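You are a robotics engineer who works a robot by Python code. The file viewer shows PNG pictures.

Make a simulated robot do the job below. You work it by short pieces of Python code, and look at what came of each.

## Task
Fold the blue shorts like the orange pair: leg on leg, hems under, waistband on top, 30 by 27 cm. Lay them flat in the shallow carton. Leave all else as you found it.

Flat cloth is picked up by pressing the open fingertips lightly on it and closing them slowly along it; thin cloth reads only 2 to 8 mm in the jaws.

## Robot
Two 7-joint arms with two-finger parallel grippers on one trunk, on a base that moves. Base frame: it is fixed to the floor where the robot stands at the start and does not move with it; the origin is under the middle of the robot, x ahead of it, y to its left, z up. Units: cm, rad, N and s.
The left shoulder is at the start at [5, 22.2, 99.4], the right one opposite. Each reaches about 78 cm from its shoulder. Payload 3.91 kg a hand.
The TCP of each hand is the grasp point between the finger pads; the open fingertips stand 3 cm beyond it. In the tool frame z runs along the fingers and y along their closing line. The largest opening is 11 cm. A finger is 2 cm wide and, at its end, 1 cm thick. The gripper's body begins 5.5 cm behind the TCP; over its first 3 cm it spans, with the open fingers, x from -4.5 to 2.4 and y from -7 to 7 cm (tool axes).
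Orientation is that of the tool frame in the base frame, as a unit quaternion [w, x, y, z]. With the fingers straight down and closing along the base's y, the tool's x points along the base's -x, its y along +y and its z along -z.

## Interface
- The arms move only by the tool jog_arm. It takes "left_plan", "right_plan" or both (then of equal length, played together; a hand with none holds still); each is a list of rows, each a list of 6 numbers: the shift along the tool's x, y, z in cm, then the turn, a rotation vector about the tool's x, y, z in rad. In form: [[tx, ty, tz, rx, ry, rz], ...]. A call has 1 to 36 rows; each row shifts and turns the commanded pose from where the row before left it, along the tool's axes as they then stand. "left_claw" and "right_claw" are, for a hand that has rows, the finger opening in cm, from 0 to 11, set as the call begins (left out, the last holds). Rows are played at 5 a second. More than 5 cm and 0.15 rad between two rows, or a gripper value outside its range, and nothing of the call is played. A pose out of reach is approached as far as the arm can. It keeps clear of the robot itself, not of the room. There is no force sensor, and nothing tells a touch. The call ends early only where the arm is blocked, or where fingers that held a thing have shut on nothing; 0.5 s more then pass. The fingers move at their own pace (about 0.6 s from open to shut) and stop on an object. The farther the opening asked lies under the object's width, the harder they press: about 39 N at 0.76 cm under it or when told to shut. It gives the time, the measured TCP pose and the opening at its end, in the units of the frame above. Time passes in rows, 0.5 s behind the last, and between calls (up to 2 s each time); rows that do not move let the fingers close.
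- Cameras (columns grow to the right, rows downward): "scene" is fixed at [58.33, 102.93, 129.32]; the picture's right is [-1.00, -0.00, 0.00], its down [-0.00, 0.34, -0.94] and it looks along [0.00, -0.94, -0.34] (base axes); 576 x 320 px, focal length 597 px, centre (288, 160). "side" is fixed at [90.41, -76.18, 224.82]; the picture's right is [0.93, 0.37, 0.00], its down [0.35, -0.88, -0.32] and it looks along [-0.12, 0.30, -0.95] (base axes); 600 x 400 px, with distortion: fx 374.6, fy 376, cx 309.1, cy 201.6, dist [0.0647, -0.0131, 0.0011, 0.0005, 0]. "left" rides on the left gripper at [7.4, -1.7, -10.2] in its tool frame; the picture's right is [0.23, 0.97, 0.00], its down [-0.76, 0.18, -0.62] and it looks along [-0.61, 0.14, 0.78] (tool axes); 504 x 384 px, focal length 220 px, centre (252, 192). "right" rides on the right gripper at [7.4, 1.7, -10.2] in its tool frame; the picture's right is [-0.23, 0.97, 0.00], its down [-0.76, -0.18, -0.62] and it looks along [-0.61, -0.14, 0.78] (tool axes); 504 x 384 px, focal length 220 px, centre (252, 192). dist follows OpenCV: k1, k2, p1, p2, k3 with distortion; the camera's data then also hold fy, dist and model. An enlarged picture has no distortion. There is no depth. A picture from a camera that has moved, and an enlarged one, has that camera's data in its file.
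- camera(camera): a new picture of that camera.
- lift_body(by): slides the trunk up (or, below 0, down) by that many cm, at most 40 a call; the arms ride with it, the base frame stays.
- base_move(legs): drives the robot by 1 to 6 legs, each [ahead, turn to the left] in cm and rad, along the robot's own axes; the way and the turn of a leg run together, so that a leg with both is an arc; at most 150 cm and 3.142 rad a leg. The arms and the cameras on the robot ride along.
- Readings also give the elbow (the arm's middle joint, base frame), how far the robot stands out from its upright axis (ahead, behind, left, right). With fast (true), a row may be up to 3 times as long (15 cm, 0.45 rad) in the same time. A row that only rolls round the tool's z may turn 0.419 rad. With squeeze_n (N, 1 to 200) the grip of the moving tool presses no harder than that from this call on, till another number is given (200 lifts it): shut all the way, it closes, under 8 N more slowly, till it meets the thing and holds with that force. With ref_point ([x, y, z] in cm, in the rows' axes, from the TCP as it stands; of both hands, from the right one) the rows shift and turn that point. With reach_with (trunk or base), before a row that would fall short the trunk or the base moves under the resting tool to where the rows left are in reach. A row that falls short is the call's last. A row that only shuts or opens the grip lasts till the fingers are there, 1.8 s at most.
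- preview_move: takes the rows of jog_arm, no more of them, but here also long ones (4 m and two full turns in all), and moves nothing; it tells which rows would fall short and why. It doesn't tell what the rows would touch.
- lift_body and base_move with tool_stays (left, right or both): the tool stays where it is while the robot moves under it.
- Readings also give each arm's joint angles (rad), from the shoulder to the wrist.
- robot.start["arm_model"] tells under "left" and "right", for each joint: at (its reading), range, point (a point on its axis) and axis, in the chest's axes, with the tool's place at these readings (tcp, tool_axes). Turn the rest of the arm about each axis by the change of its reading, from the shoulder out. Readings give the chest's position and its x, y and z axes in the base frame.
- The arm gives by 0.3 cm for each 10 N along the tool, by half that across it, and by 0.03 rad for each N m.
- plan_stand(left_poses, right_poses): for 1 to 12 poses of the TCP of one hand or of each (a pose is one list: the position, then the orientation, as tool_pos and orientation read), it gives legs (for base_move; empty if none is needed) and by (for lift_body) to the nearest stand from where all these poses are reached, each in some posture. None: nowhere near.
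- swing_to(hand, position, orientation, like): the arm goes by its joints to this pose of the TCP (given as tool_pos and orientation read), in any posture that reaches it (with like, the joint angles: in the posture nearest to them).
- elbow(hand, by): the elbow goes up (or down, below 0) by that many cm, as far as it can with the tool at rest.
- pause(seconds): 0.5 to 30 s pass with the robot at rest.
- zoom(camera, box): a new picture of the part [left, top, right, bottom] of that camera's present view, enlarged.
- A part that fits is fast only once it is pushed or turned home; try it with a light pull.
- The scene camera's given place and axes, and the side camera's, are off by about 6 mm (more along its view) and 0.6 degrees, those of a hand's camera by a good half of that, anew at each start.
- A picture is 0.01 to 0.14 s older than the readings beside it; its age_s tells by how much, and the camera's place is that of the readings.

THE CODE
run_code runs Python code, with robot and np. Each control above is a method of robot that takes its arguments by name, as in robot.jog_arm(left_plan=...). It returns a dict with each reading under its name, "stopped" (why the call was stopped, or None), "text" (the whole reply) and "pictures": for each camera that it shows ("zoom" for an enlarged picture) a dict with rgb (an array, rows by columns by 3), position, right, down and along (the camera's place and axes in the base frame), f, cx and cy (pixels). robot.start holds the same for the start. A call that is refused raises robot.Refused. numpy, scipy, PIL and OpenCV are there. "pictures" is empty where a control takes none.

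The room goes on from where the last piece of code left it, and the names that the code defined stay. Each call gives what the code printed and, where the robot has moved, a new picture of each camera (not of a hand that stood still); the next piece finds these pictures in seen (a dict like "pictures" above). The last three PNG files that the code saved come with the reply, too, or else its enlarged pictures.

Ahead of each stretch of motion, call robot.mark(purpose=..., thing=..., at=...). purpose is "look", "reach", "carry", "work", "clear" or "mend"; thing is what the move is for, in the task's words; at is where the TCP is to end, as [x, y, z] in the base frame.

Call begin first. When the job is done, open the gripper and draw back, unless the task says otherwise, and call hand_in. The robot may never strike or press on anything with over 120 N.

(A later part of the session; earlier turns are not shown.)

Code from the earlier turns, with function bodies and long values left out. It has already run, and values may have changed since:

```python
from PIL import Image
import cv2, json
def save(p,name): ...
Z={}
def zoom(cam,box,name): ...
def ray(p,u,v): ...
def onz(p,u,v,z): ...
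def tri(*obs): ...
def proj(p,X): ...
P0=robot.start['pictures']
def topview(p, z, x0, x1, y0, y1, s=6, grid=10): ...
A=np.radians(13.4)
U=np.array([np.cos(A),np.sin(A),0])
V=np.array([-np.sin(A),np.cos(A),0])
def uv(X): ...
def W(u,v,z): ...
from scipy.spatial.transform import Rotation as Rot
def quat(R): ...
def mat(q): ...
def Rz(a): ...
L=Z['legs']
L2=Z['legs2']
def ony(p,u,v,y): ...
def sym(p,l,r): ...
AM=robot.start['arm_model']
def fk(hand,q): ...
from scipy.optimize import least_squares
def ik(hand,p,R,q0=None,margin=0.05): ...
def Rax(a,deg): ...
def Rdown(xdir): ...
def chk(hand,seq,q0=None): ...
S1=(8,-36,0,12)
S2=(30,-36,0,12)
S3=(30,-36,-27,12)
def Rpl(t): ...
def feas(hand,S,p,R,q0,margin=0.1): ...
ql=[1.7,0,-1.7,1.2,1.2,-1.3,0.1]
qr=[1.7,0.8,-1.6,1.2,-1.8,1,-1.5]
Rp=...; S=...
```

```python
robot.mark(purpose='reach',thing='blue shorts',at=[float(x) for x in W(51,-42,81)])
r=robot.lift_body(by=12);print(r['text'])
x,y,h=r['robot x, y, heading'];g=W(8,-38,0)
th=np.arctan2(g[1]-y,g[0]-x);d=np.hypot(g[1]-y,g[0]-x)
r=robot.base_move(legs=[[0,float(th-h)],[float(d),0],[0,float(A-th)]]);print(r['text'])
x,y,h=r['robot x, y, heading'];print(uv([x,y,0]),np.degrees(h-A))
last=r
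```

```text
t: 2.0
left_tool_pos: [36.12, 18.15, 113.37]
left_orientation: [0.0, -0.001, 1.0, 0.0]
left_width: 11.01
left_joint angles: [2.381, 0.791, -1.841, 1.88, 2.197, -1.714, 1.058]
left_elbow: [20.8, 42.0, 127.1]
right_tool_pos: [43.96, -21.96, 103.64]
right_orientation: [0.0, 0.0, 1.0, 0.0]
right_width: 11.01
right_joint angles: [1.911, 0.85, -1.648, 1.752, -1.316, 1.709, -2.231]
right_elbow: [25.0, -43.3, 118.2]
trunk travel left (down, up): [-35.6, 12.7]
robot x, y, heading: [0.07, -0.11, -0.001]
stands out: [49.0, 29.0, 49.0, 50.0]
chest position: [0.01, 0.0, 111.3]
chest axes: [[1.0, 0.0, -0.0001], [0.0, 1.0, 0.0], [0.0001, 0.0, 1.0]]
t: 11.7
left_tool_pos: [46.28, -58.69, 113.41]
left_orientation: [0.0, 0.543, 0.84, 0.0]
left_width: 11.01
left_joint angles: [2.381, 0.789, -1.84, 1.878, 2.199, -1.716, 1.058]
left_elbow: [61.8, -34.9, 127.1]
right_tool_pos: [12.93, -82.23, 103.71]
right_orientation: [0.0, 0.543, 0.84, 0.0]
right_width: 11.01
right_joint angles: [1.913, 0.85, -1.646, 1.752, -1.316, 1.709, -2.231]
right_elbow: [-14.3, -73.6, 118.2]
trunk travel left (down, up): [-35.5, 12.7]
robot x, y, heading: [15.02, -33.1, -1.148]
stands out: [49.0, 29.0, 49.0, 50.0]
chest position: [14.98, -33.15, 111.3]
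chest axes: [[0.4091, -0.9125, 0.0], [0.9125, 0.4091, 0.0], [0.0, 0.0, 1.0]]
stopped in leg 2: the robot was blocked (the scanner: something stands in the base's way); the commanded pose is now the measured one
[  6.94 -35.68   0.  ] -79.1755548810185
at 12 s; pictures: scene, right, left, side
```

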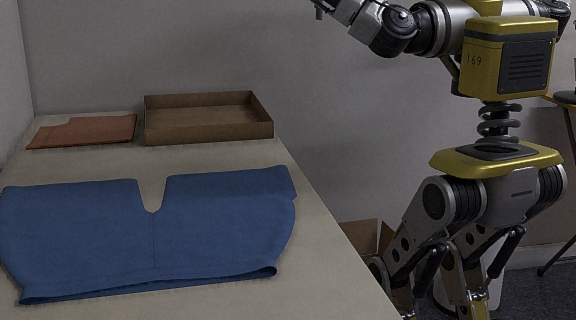

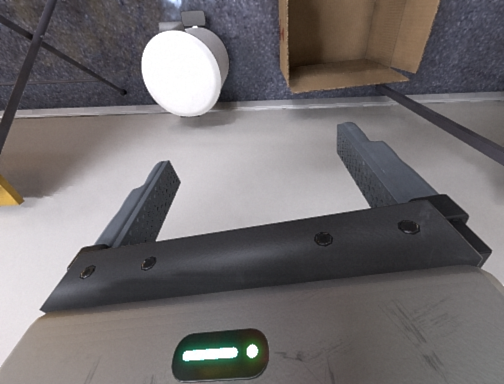

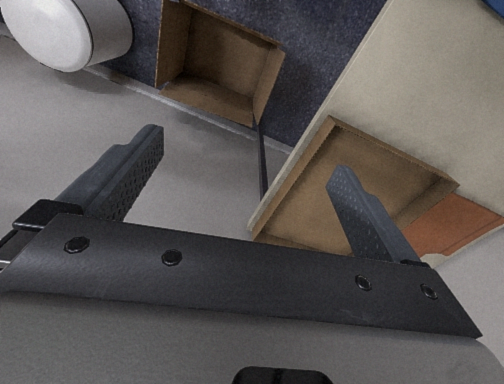

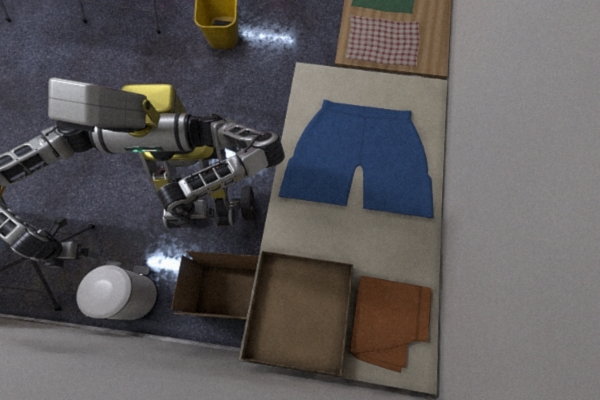

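```python
zoom('side',[140,140,280,300],'legs3')
im=np.asarray(Z['legs3']['rgb']).astype(float); im=255*(im/255)**0.6
Image.fromarray(im.astype(np.uint8)).resize((im.shape[1]*2,im.shape[0]*2),Image.BICUBIC).save('legs3.png')
print(proj(Z['legs3'],[17.48,-63.72,35.69])*2)
for z in (10,40,46):
  for y_ in (-18,18):
    for x_ in (0,12,21):
        print(z,x_,y_,(proj(Z['legs3'],np.array([15.02,-33.1,0])+Rz(-1.148)@np.array([x_,y_,z]))*2).round())
```

```text
[474.46339729 546.15692593]
10 0 -18 [493. 355.]
10 12 -18 [487. 452.]
10 21 -18 [481. 526.]
10 0 18 [792. 344.]
10 12 18 [791. 440.]
10 21 18 [790. 514.]
40 0 -18 [407. 270.]
40 12 -18 [398. 379.]
40 21 -18 [391. 464.]
40 0 18 [749. 257.]
40 12 18 [747. 366.]
40 21 18 [745. 450.]
46 0 -18 [387. 250.]
46 12 -18 [377. 362.]
46 21 -18 [369. 449.]
46 0 18 [739. 237.]
46 12 18 [737. 348.]
46 21 18 [735. 435.]
at 12 s; pictures: legs3.png
```

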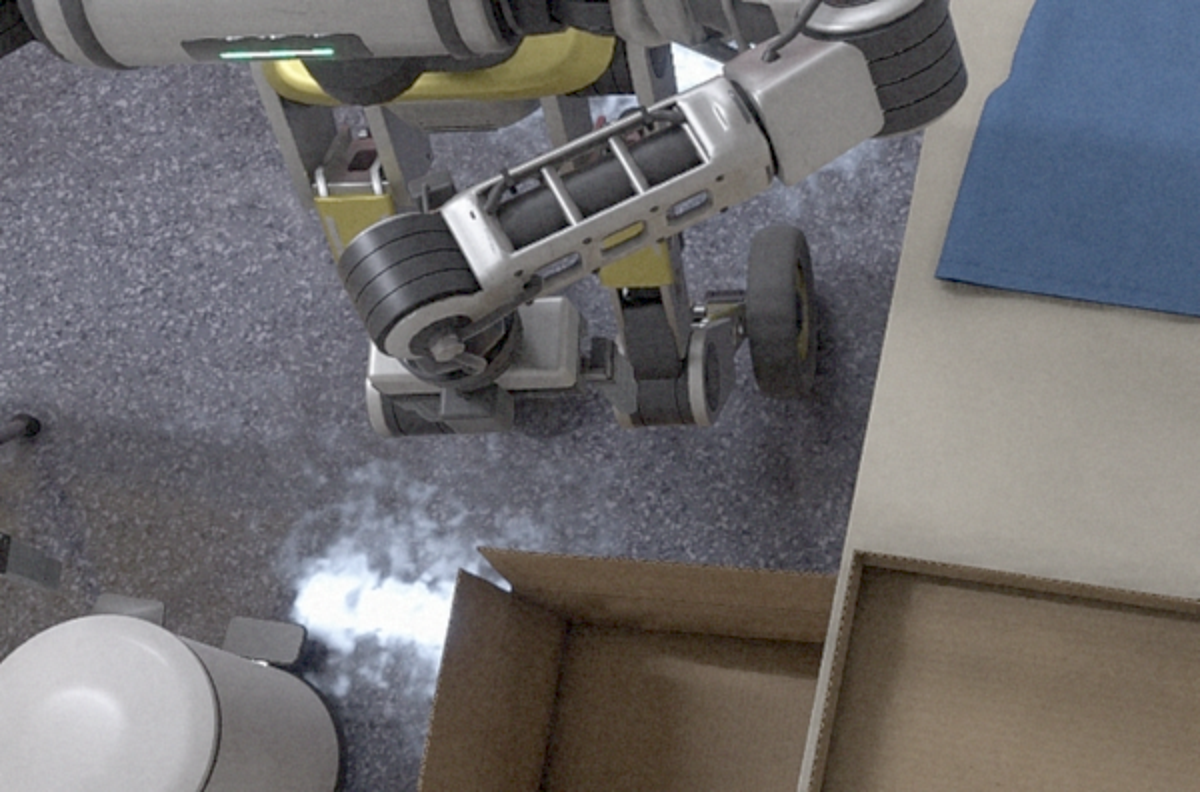

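```python
x,y,h=last['robot x, y, heading']
r=robot.base_move(legs=[[0,float(A-h)]]);print(r['text'])
x,y,h=r['robot x, y, heading'];print(uv([x,y,0]),np.degrees(h-A))
last=r
```

```text
t: 15.7
left_tool_pos: [44.94, -6.05, 113.41]
left_orientation: [0.0, -0.136, 0.991, 0.0]
left_width: 11.01
left_joint angles: [2.379, 0.789, -1.838, 1.878, 2.197, -1.714, 1.058]
left_elbow: [23.8, 12.9, 127.1]
right_tool_pos: [63.18, -42.53, 103.7]
right_orientation: [0.0, -0.136, 0.991, 0.0]
right_width: 11.01
right_joint angles: [1.911, 0.85, -1.644, 1.754, -1.316, 1.709, -2.229]
right_elbow: [50.7, -68.1, 118.2]
trunk travel left (down, up): [-35.5, 12.7]
robot x, y, heading: [15.21, -33.36, 0.271]
stands out: [49.0, 29.0, 49.0, 50.0]
chest position: [14.99, -33.17, 111.3]
chest axes: [[0.9632, 0.2686, 0.0], [-0.2686, 0.9632, 0.0002], [0.0001, -0.0002, 1.0]]
[  7.06 -35.98   0.  ] 2.127156248045311
at 16 s; pictures: scene, right, left, side
```

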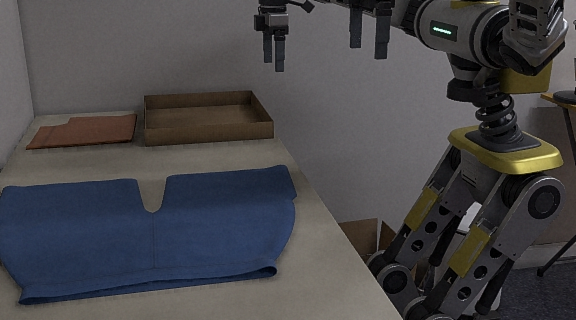

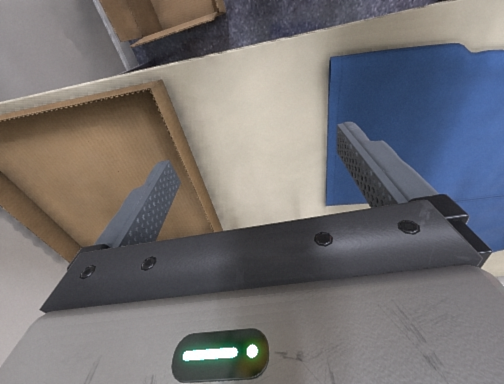

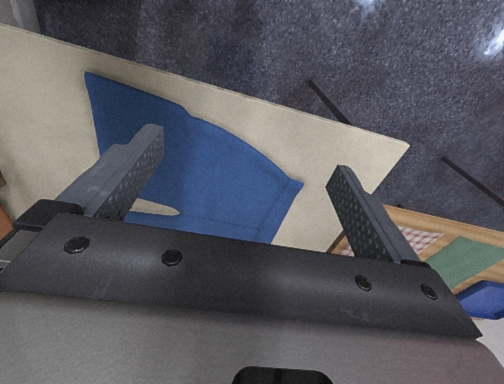

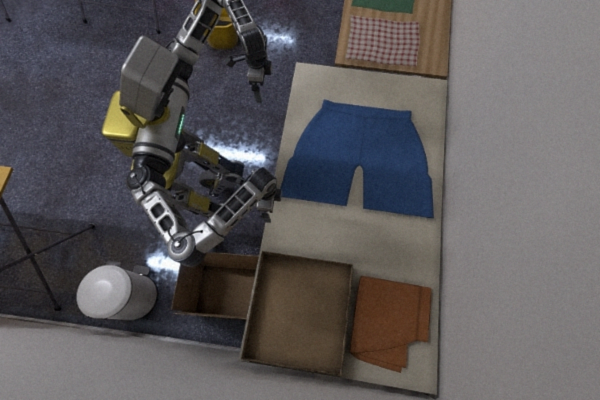

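```python
P1={k:v for k,v in seen.items()}
a=zoom('right',[290,20,420,120],'r1');b=zoom('left',[270,120,430,240],'l1');c=zoom('left',[50,40,210,160],'l2')
for z in (a,b,c): print(z['f'],z['cx'],z['cy'],z['rgb'].shape)
```

```text
846.6 -143.5 660.5 (384, 504, 3)
694.5 -56.7 229.8 (384, 504, 3)
694.5 636.3 481.8 (384, 504, 3)
at 16 s; pictures: r1.png, l1.png, l2.png
```

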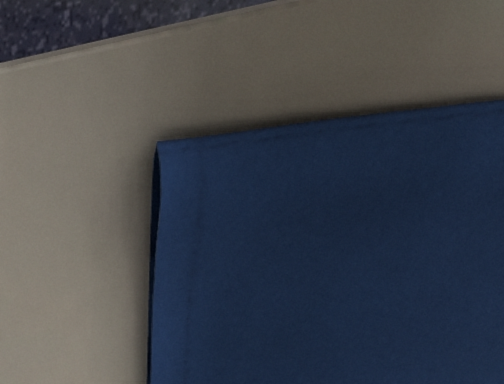

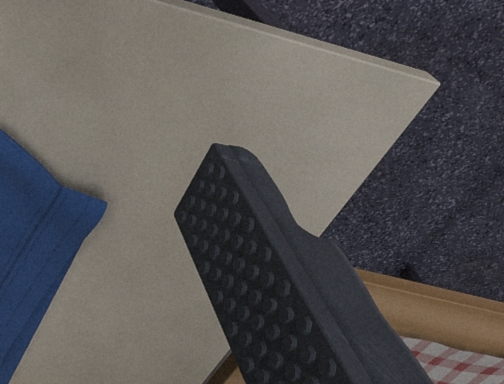

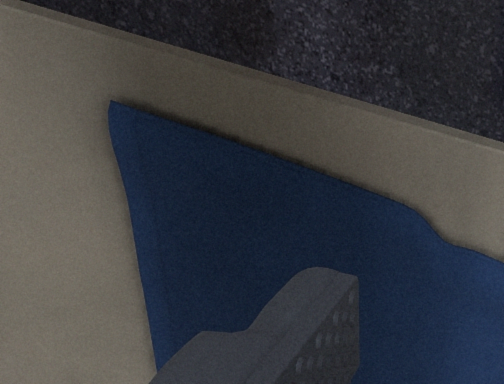

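```python
for n,obs in dict(
 hem_hand=[(Z['r1'],158,141),(Z['l2'],111,100)],
 hem_all=[(Z['r1'],158,141),(Z['l2'],111,100),(S,111,293),(P0['right'],212,226)] if not isinstance(S,tuple) else [(Z['r1'],158,141),(Z['l2'],111,100),(Z['side1'],111,293),(P0['right'],212,226)],
 tab_hand=[(Z['l1'],440,84),(P0['left'],330,139)],
 tab_all=[(Z['l1'],440,84),(P0['left'],330,139),(Z['tabL'],84,110)],
 waist=[(Z['l1'],107,203),(P0['left'],221,212),(Z['tabL'],171,226)],
 cartA=[(P1['right'],162,80),(Z['cart'],197,30),(Z['sC'],517,164)],
 crotch=[(P1['left'],180,212),(Z['side1'],301,221),(Z['sA'],288,118)]).items():
    X,e=tri(*obs);print(n,uv(X),e)
for z in(77.5,78,78.5): print(z,uv(onz(Z['l1'],440,84,z)),uv(onz(P0['left'],330,139,z)),uv(onz(Z['r1'],0,69,z)),uv(onz(Z['l2'],0,9,z)),uv(onz(Z['l2'],503,151,z)))
Image.fromarray(topview(P1['left'],78.6,40,90,-55,25,11,5)).save('t1.png')
Image.fromarray(topview(P1['right'],78.6,40,90,-85,-5,11,5)).save('t2.png')
```

```text
hem_hand [ 50.24 -45.05  79.38] [0.11, 0.11]
hem_all [ 50.27 -44.95  79.08] [0.12, 0.26, 0.21, 0.36]
tab_hand [47.44 21.89 78.18] [0.1, 0.1]
tab_all [46.96 21.3  79.12] [0.35, 0.2, 0.24]
waist [62.35  2.76 79.78] [0.38, 0.22, 0.22]
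cartA [ 48.08 -68.33  82.48] [1.06, 0.87, 0.55]
crotch [ 81.8  -26.21  78.37] [0.35, 0.25, 0.25]
77.5 [47.73 22.58 77.5 ] [47.66 22.11 77.5 ] [ 47.39 -50.03  77.5 ] [ 47.54 -51.24  77.5 ] [ 47.43 -23.46  77.5 ]
78 [47.59 22.13 78.  ] [47.43 21.92 78.  ] [ 47.35 -50.09  78.  ] [ 47.41 -50.88  78.  ] [ 47.3 -23.4  78. ]
78.5 [47.45 21.69 78.5 ] [47.19 21.73 78.5 ] [ 47.3  -50.15  78.5 ] [ 47.27 -50.52  78.5 ] [ 47.16 -23.35  78.5 ]
at 16 s; pictures: t1.png, t2.png
```

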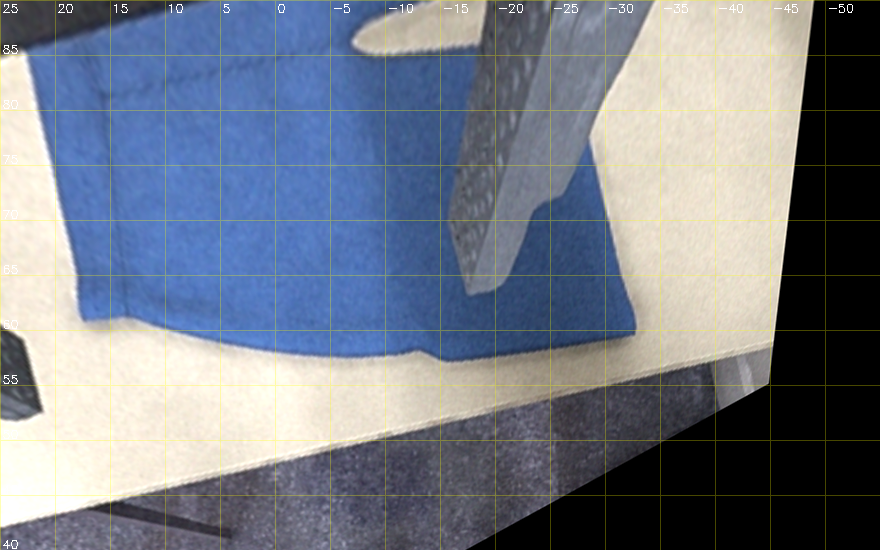

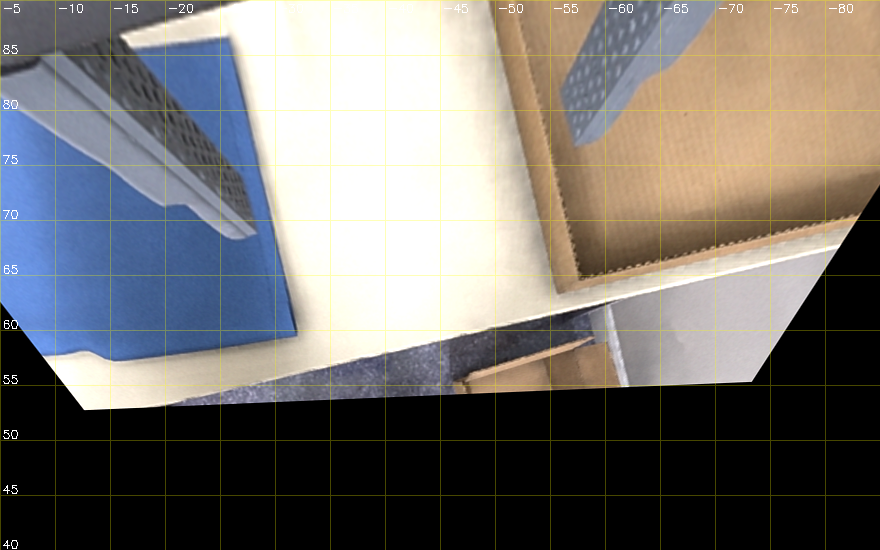

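```python
from scipy.interpolate import CubicSpline, PchipInterpolator
cmd={}
def sync(r,hands=('left','right')):
    for h in hands: cmd[h]=(np.array(r[h+'_tool_pos'],float),mat(r[h+'_orientation']))
def rows_from(h,poses):
    p,R=cmd[h];out=[]
    for P,Q in poses:
        out.append([*map(float,R.T@(P-p)),*map(float,Rot.from_matrix(R.T@Q).as_rotvec())]);p,R=P,Q
    return out
def ease(n,k=0.3):
    t=(np.arange(n)+0.5)/n; w=np.minimum(1,np.minimum(t,1-t)/k); w=np.cumsum(w); return w/w[-1]
def spline(h,wps,n,ts=None,k=0.3):
    Ps=[cmd[h][0]]+[np.array(w[0],float) for w in wps];Rs=[cmd[h][1]]+[w[1] for w in wps]
    if ts is None:
        d=np.r_[0,np.cumsum([max(1e-3,np.linalg.norm(Ps[i+1]-Ps[i])) for i in range(len(wps))])];ts=d/d[-1]
    else: ts=np.r_[0,ts]
    rv=[Rot.from_matrix(R@Rs[0].T).as_rotvec() for R in Rs]
    fp=PchipInterpolator(ts,np.array(Ps));fr=PchipInterpolator(ts,np.array(rv))
    return [(fp(t),Rot.from_rotvec(fr(t)).as_matrix()@Rs[0]) for t in ease(n,k)]
def report(r):
    for h in('left','right'):
        p=np.array(r[h+'_tool_pos']);R=mat(r[h+'_orientation'])
        print(h,'uvz',uv(p),'cmd',uv(cmd[h][0]),'rot err %.1f'%np.degrees(Rot.from_matrix(R@cmd[h][1].T).magnitude()),'w',r[h+'_width'],'q',r[h+'_joint angles'],'elbow',uv(r[h+'_elbow']))
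    x,y,hh=r['robot x, y, heading'];print('t',r['t'],'base',uv([x,y,0])[:2],round(np.degrees(hh-A),1),'chest',uv(r['chest position']),'stopped',r['stopped'])
def go(L=None,Rr=None,lc=None,rc=None,preview=False,**kw):
    global last
    a={}
    if L is not None: a['left_plan']=rows_from('left',L)
    if Rr is not None: a['right_plan']=rows_from('right',Rr)
    for k_,v_ in a.items():
        v_=np.array(v_);print(k_,len(v_),'max step %.2f cm %.3f rad'%(np.linalg.norm(v_[:,:3],axis=1).max(),np.linalg.norm(v_[:,3:],axis=1).max()))
    if preview:
        r=robot.preview_move(**a);print(r['text']);return r
    if lc is not None:a['left_claw']=lc
    if rc is not None:a['right_claw']=rc
    r=robot.jog_arm(**a,**kw)
    if L is not None:cmd['left']=L[-1]
    if Rr is not None:cmd['right']=Rr[-1]
    report(r)
    if r['stopped'] or 'short' in r['text']: print(r['text'])
    last=r;return r
sync(last)
RV=Rdown(V)
Lp=spline('left',[(W(62,-0.5,96),RV),(W(64.4,0.6,85),RV)],17,ts=[0.75,1])
Rp_=spline('right',[(W(52,-44,92),RV),(W(52.35,-42,85),RV)],17,ts=[0.75,1])
Lp=spline('left',[(W(64.4,0.6,85),RV)],17);Rp_=spline('right',[(W(52.35,-42,85),RV)],17)
r=go(Lp,Rp_,preview=True)
```

```text
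left_plan 17 max step 3.34 cm 0.135 rad
right_plan 17 max step 1.96 cm 0.135 rad
every row is in reach
at 16 s; pictures: scene, side
```

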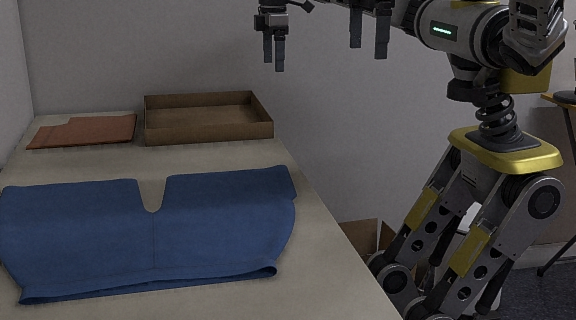

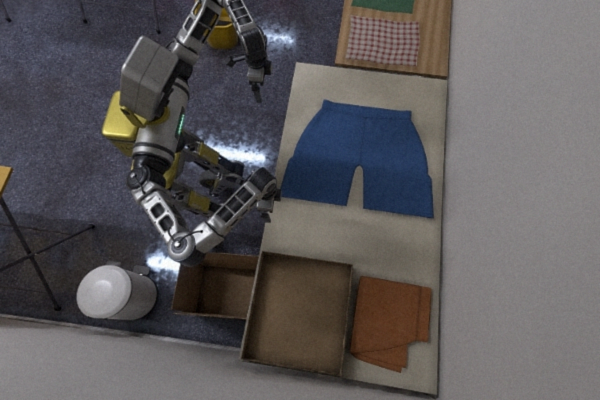

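```python
robot.mark(purpose='reach',thing='blue shorts (near waist corner and hem corner)',at=[float(x) for x in W(52.35,-42,81)])
r=go(Lp,Rp_,lc=5.5,rc=5.5)
```

```text
left_plan 17 max step 3.34 cm 0.135 rad
right_plan 17 max step 1.96 cm 0.135 rad
left uvz [64.41  0.56 84.97] cmd [64.4  0.6 85. ] rot err 0.2 w 5.5 q [1.548, 0.583, -1.871, 0.777, 1.787, -1.342, -1.435] elbow [ 36.36   2.44 110.2 ]
right uvz [ 52.42 -41.97  85.02] cmd [ 52.35 -42.    85.  ] rot err 0.1 w 5.54 q [1.6, 0.429, -1.85, 1.616, -1.555, 1.304, -0.354] elbow [ 41.01 -67.34 111.6 ]
t 19.5 base [  7.06 -35.98] 2.1 chest [  6.89 -35.72 111.36] stopped None
at 19 s; pictures: scene, right, left, side
```

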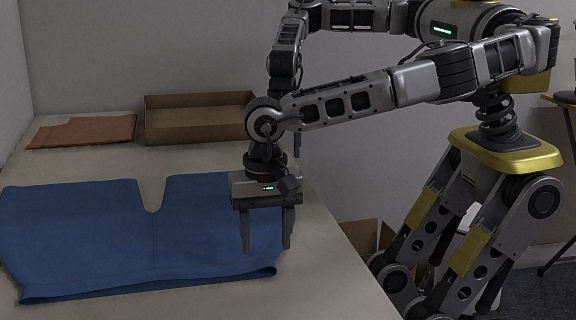

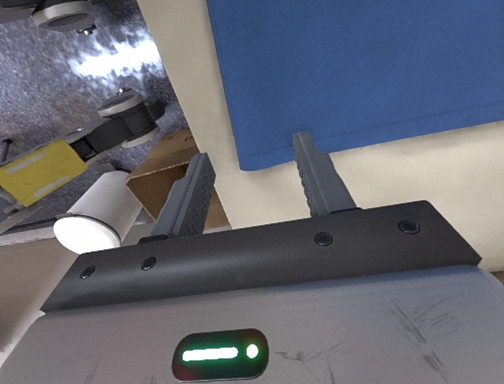

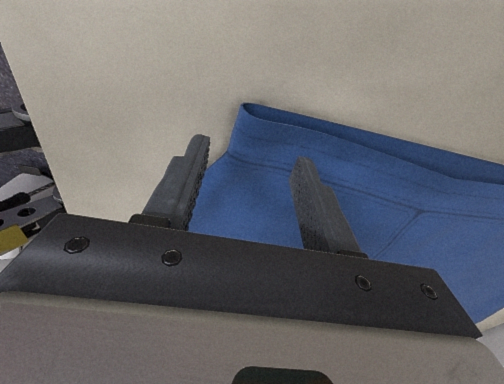

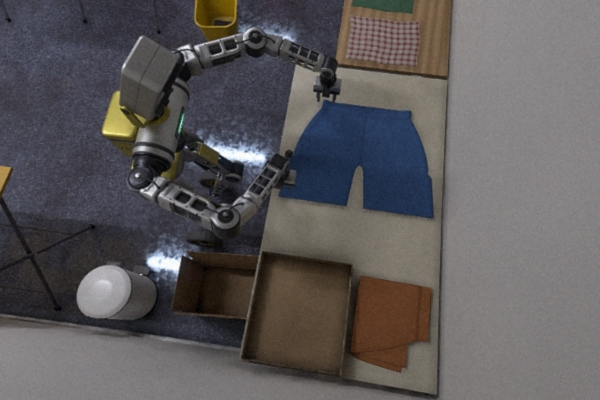

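```python
P2=dict(seen)
def overlay(cam,box,pts,name,gain=0.7):
    z=zoom(cam,box,name);im=np.asarray(z['rgb']).astype(float);im=(255*(im/255)**gain).astype(np.uint8)
    im=cv2.resize(im,None,fx=2,fy=2,interpolation=cv2.INTER_CUBIC)
    for poly in pts:
        q=np.array([proj(z,X)*2 for X in poly]).round().astype(np.int32);cv2.polylines(im,[q],True,(255,0,0),1)
    Image.fromarray(im).save(name+'.png');return z
def tips(p,R,w):
    return [[p+R@np.array([x,s*(w/2+y),3]) for x,y in((-1,0),(1,0),(1,1),(-1,1))] for s in(-1,1)]
overlay('left',[170,70,350,210],tips(*cmd['left'],5.5)+tips(W(64.4,.6,81.1),RV,5.5),'ol')
overlay('right',[170,80,350,220],tips(*cmd['right'],5.5)+tips(W(52.35,-42,81.1),RV,5.5),'or')
print(uv(tri((P2['right'],240,169),(Z['r1'],158,141),(Z['l2'],111,100))[0]))
print(uv(tri((P2['left'],243,104),(Z['l1'],107,203))[0]))
print(uv(tri((P2['left'],420,210),(Z['side1'],314,111),(Z['sA'],291,223))[0]))
```

```text
[ 50.48 -44.96  78.7 ]
[63.15  2.93 78.91]
[82.03 -2.92 78.83]
at 19 s; pictures: ol.png, or.png
```

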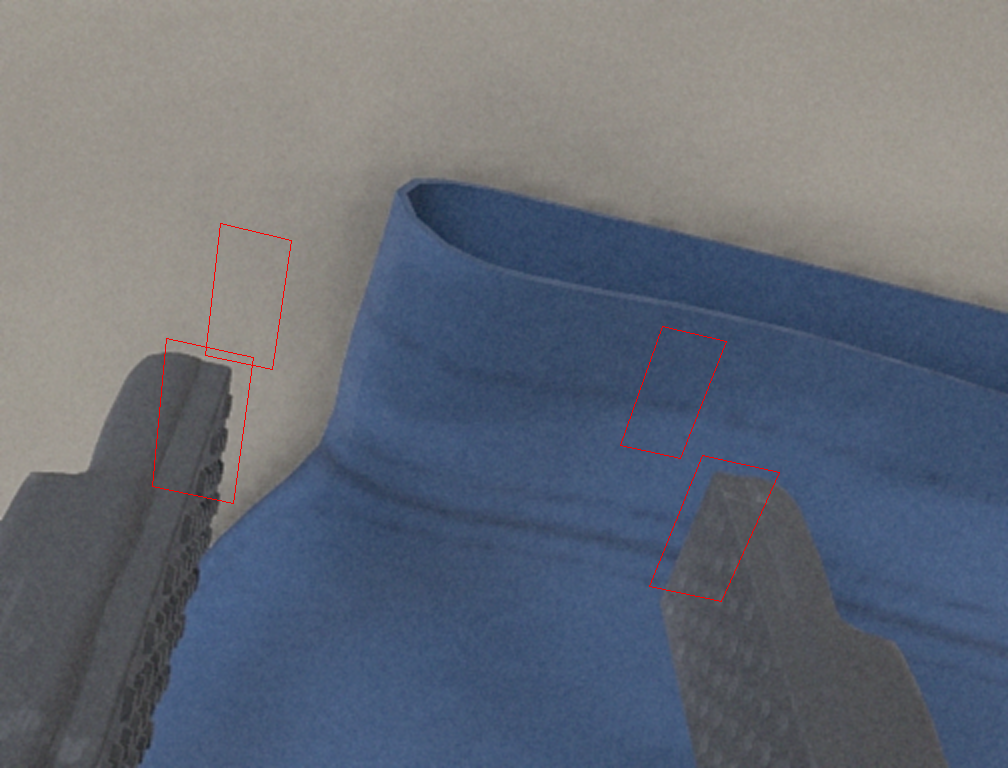

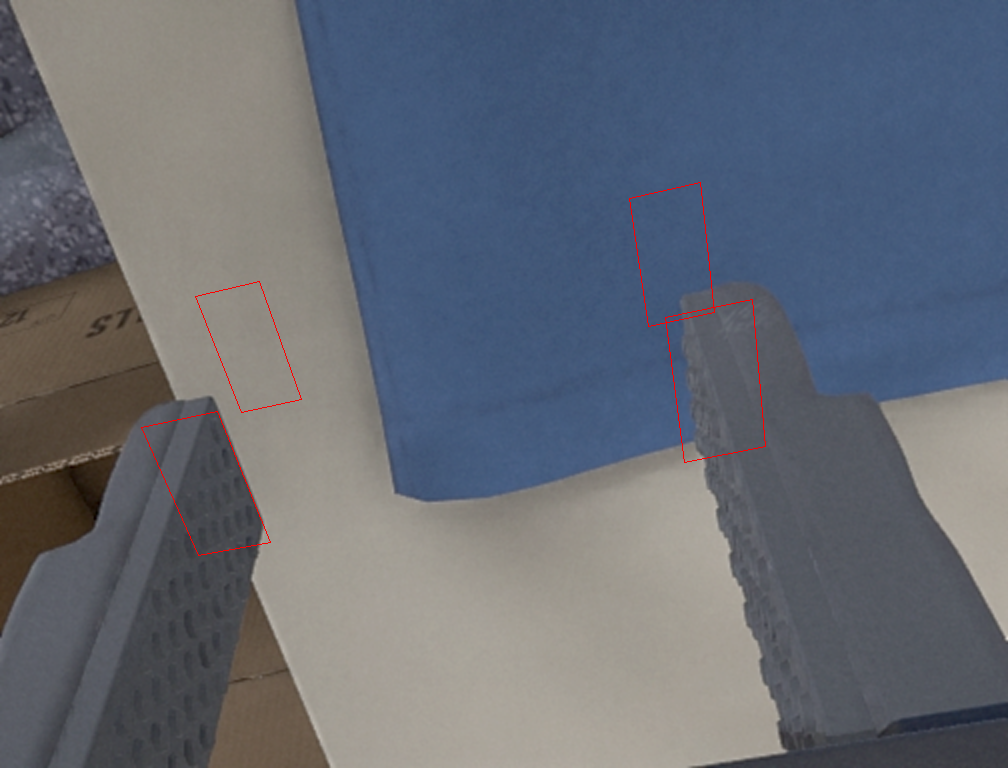

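```python
Lp=spline('left',[(W(65.0,0.7,81.05),RV)],6);Rp_=spline('right',[(W(52.7,-42.2,81.05),RV)],6)
r=go(Lp,Rp_)
overlay('left',[170,70,350,210],[],'ol');overlay('right',[170,80,350,220],[],'or');
```

```text
left_plan 6 max step 0.95 cm 0.000 rad
right_plan 6 max step 0.94 cm 0.000 rad
left uvz [65.01  0.65 81.3 ] cmd [65.    0.7  81.05] rot err 0.3 w 5.47 q [1.452, 0.511, -1.843, 0.628, 1.784, -1.293, -1.504] elbow [ 37.15   0.61 107.7 ]
right uvz [ 52.73 -42.18  81.24] cmd [ 52.7  -42.2   81.05] rot err 0.2 w 5.54 q [1.527, 0.412, -1.881, 1.564, -1.611, 1.243, -0.37] elbow [ 41.13 -66.85 109.6 ]
t 21.0 base [  7.06 -35.97] 2.1 chest [  6.8  -35.75 111.38] stopped None
at 21 s; pictures: scene, right, left, side, ol.png, or.png
```

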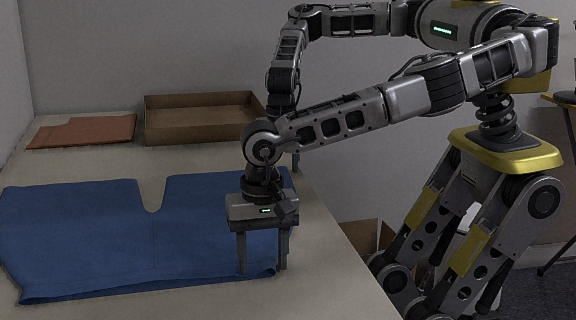

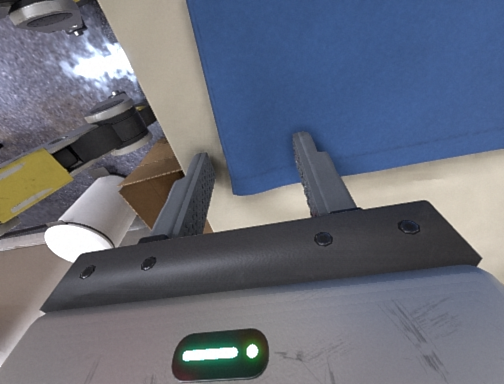

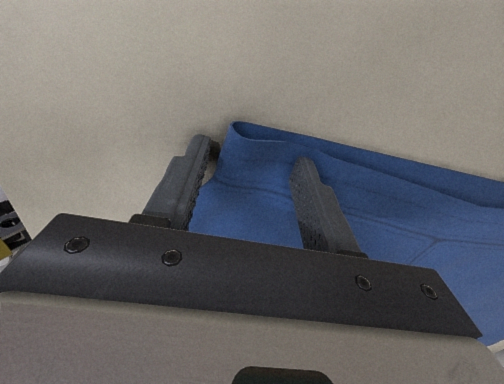

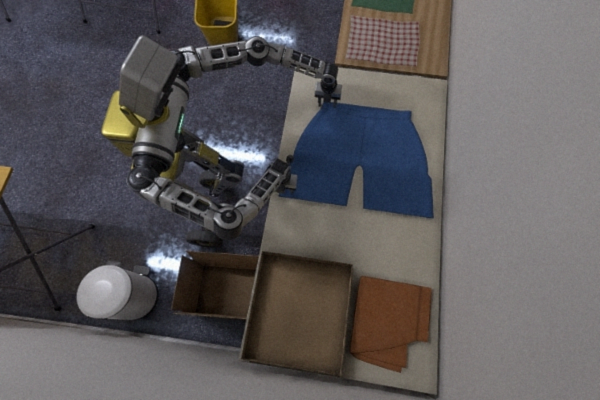

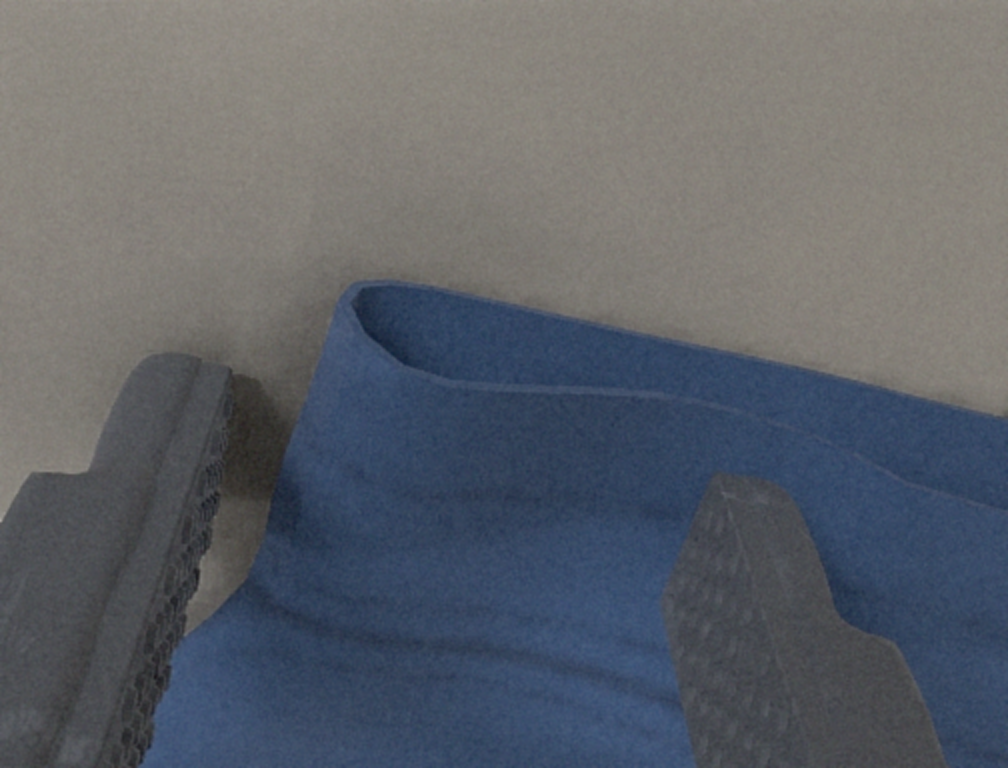

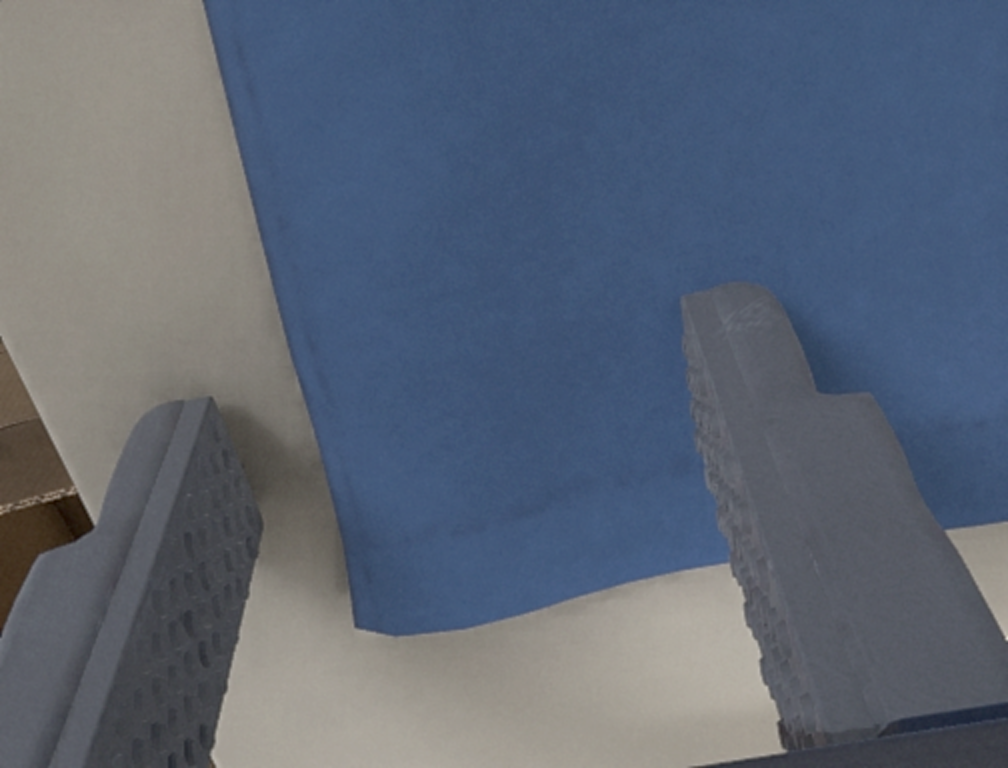

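```python
def hold(h,n): return [cmd[h]]*n
robot.mark(purpose='work',thing='blue shorts (pinch the near side)',at=[float(x) for x in cmd['right'][0]])
r=go(hold('left',1),hold('right',1),lc=0,rc=0,squeeze_n=7)
overlay('left',[170,70,350,210],[],'ol');overlay('right',[170,80,350,220],[],'or');
```

```text
left_plan 1 max step 0.00 cm 0.000 rad
right_plan 1 max step 0.00 cm 0.000 rad
left uvz [65.09  0.58 81.31] cmd [65.    0.7  81.05] rot err 0.6 w 0.98 q [1.454, 0.52, -1.838, 0.646, 1.777, -1.286, -1.501] elbow [ 37.08   0.73 107.7 ]
right uvz [ 52.79 -42.14  81.26] cmd [ 52.7  -42.2   81.05] rot err 0.5 w 1.28 q [1.527, 0.417, -1.878, 1.567, -1.613, 1.237, -0.372] elbow [ 41.01 -66.93 109.5 ]
t 24.5 base [  7.06 -35.98] 2.1 chest [  6.85 -35.74 111.36] stopped None
at 25 s; pictures: scene, right, left, side, ol.png, or.png
```

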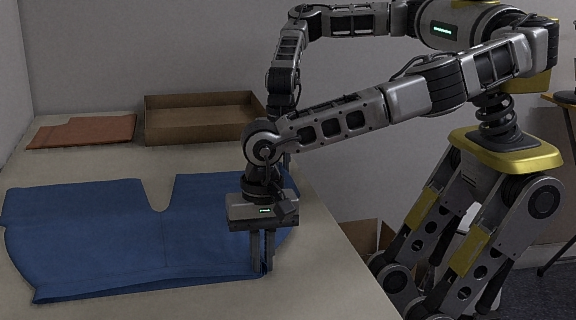

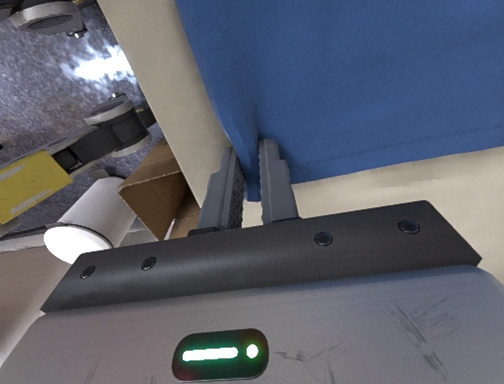

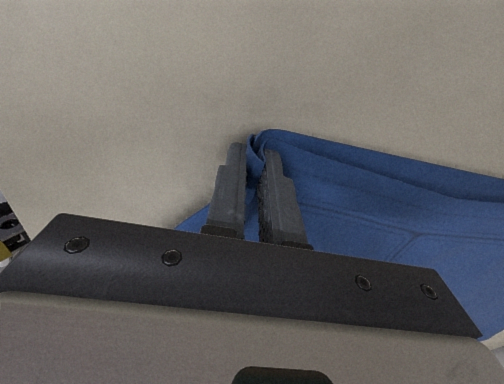

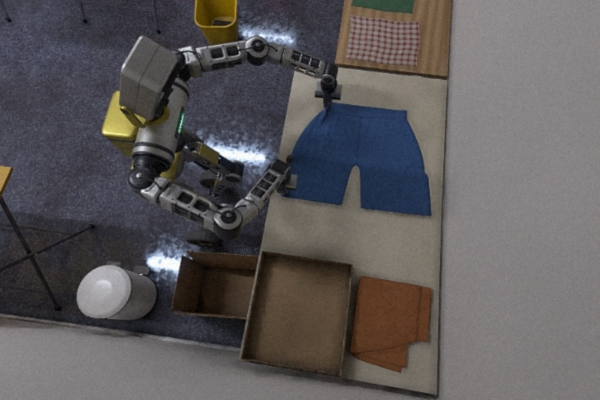

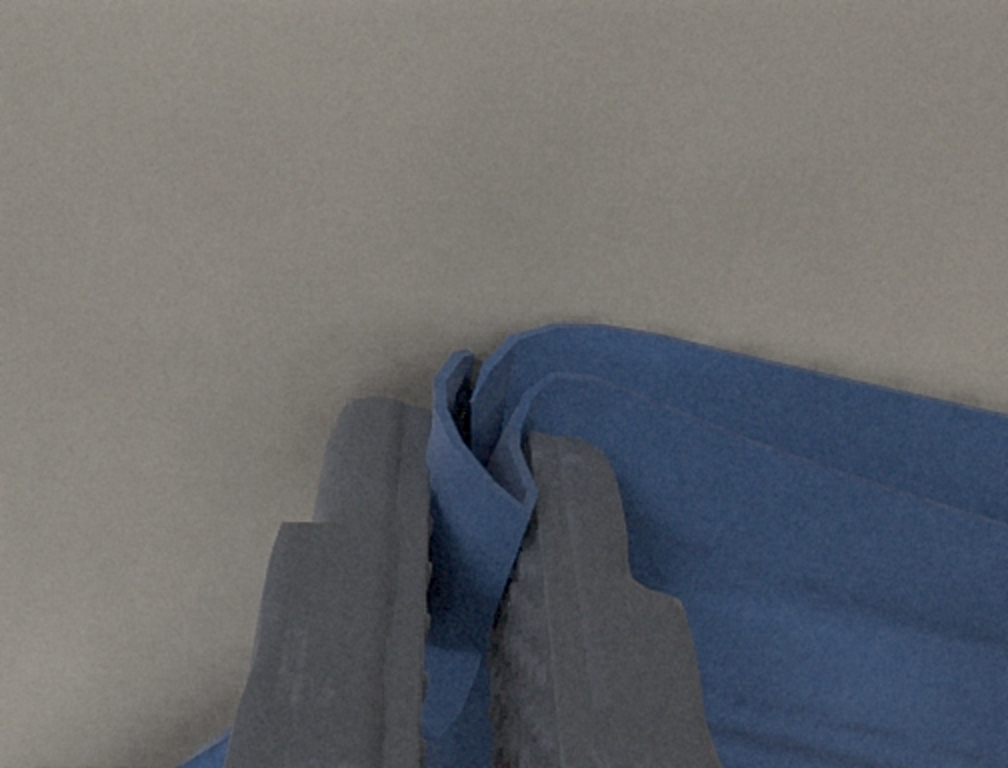

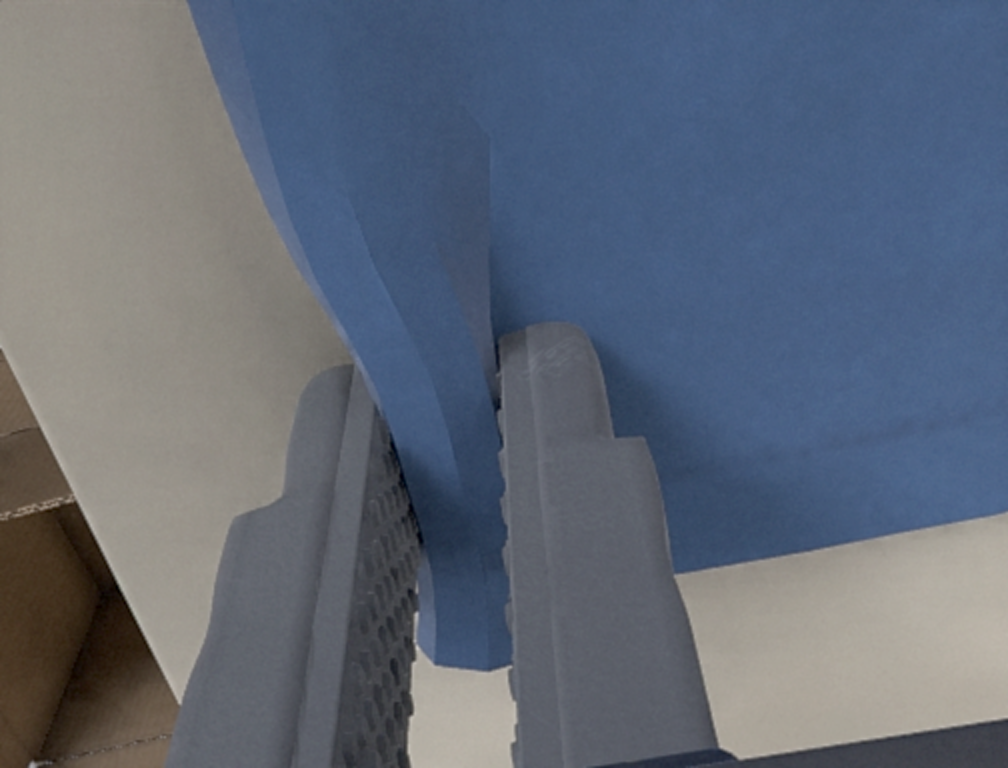

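```python
Lp=hold('left',3)+spline('left',[(W(61,0.6,86),RV),(W(47.5,0.6,89.2),RV)],16,ts=[0.35,1])
Rp_=hold('right',3)+spline('right',[(W(50,-42.2,89.5),RV),(W(39,-42.2,96),RV)],16,ts=[0.35,1])
print([round(float(np.linalg.norm(a[0]-b[0])),1) for a,b in zip(Lp,Rp_)])
r=robot.preview_move(left_plan=rows_from('left',Lp),right_plan=rows_from('right',Rp_));print(r['text'])
if 'every row' in r['text']:
    robot.mark(purpose='work',thing='blue shorts (lift the near leg and draw them nearer)',at=[float(x) for x in Rp_[-1][0]])
    r=go(Lp,Rp_,lc=0,rc=0,squeeze_n=30)
    zoom('side',[230,70,460,240],'s1')
```

```text
[44.6, 44.6, 44.6, 44.6, 44.6, 44.5, 44.5, 44.4, 44.3, 44.3, 44.3, 44.2, 44.2, 44.2, 44.2, 44.2, 44.2, 44.2, 44.2]
every row is in reach
left_plan 19 max step 1.99 cm 0.000 rad
right_plan 19 max step 2.16 cm 0.000 rad
left uvz [47.55  0.6  89.14] cmd [47.5  0.6 89.2] rot err 0.5 w 0.46 q [1.799, 1.19, -1.96, 1.812, 1.618, -1.381, -1.014] elbow [ 22.57  14.05 113.5 ]
right uvz [ 39.05 -42.2   95.98] cmd [ 39.  -42.2  96. ] rot err 0.2 w 0.99 q [1.852, 0.562, -1.719, 2.176, -1.374, 1.436, 0.049] elbow [ 38.6  -70.98 118.3 ]
t 28.8 base [  7.06 -35.98] 2.1 chest [  6.91 -35.72 111.37] stopped None
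at 29 s; pictures: scene, right, left, side, s1.png
```

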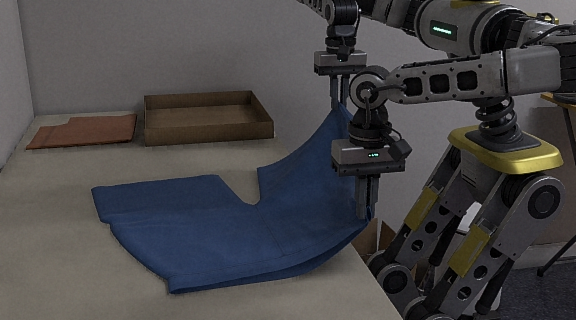

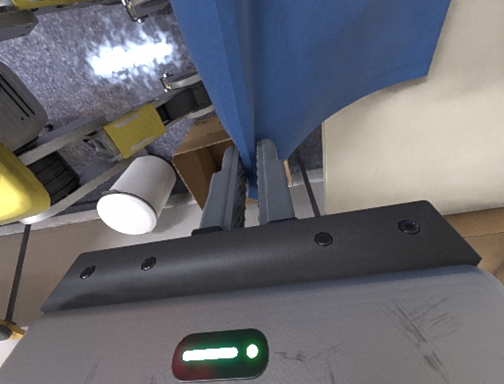

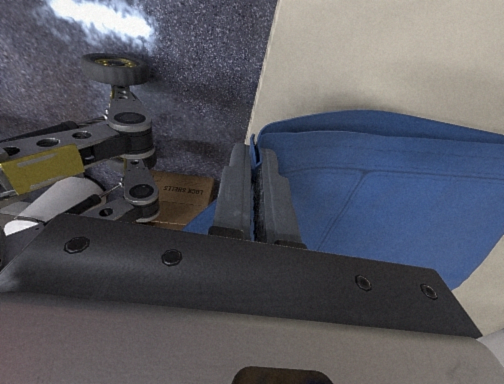

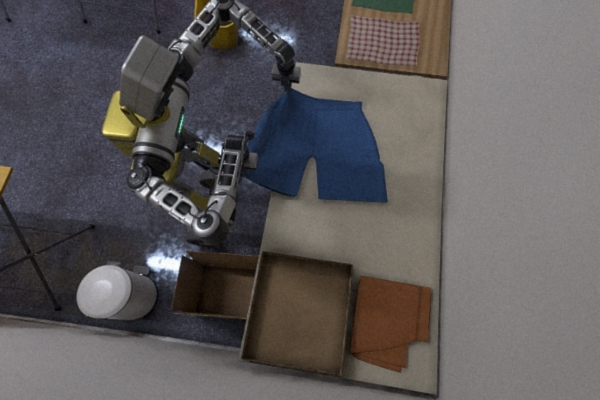

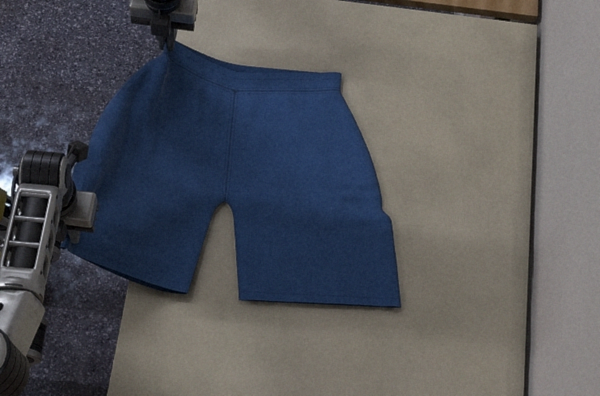

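```python
def topuv(p,z,u0,u1,v0,v1,s=11,grid=5,gain=0.7):
    p2=dict(p);Rm=Rz(-A)
    for k in('position','right','down','along'):p2[k]=Rm@np.array(p[k])
    p2['rgb']=(255*(np.asarray(p['rgb'])/255.)**gain/1.4)
    return topview(p2,z,u0,u1,v0,v1,s,grid)
s1=Z['s1'];sc=zoom('scene',[80,150,380,310],'sc1')
Image.fromarray(topuv(s1,78.7,40,105,-55,15,13)).save('t1.png')
Image.fromarray(topuv(sc,78.7,40,105,-55,15,13)).save('t2.png')
for n,(a,b) in dict(hfo=(401,307),hfi=(239,300),wf=(341,73),crotch=(225,203),seam=(235,91),hni=(190,293)).items(): print(n,uv(onz(s1,a,b,78.7)))
```

```text
hfo [ 94.71 -40.83  78.7 ]
hfi [ 66.43 -43.78  78.7 ]
wf [79.34  5.11 78.7 ]
crotch [ 61.25 -25.56  78.7 ]
seam [59.68 -1.9  78.7 ]
hni [ 57.7  -43.78  78.7 ]
at 29 s; pictures: sc1.png, t1.png, t2.png
```

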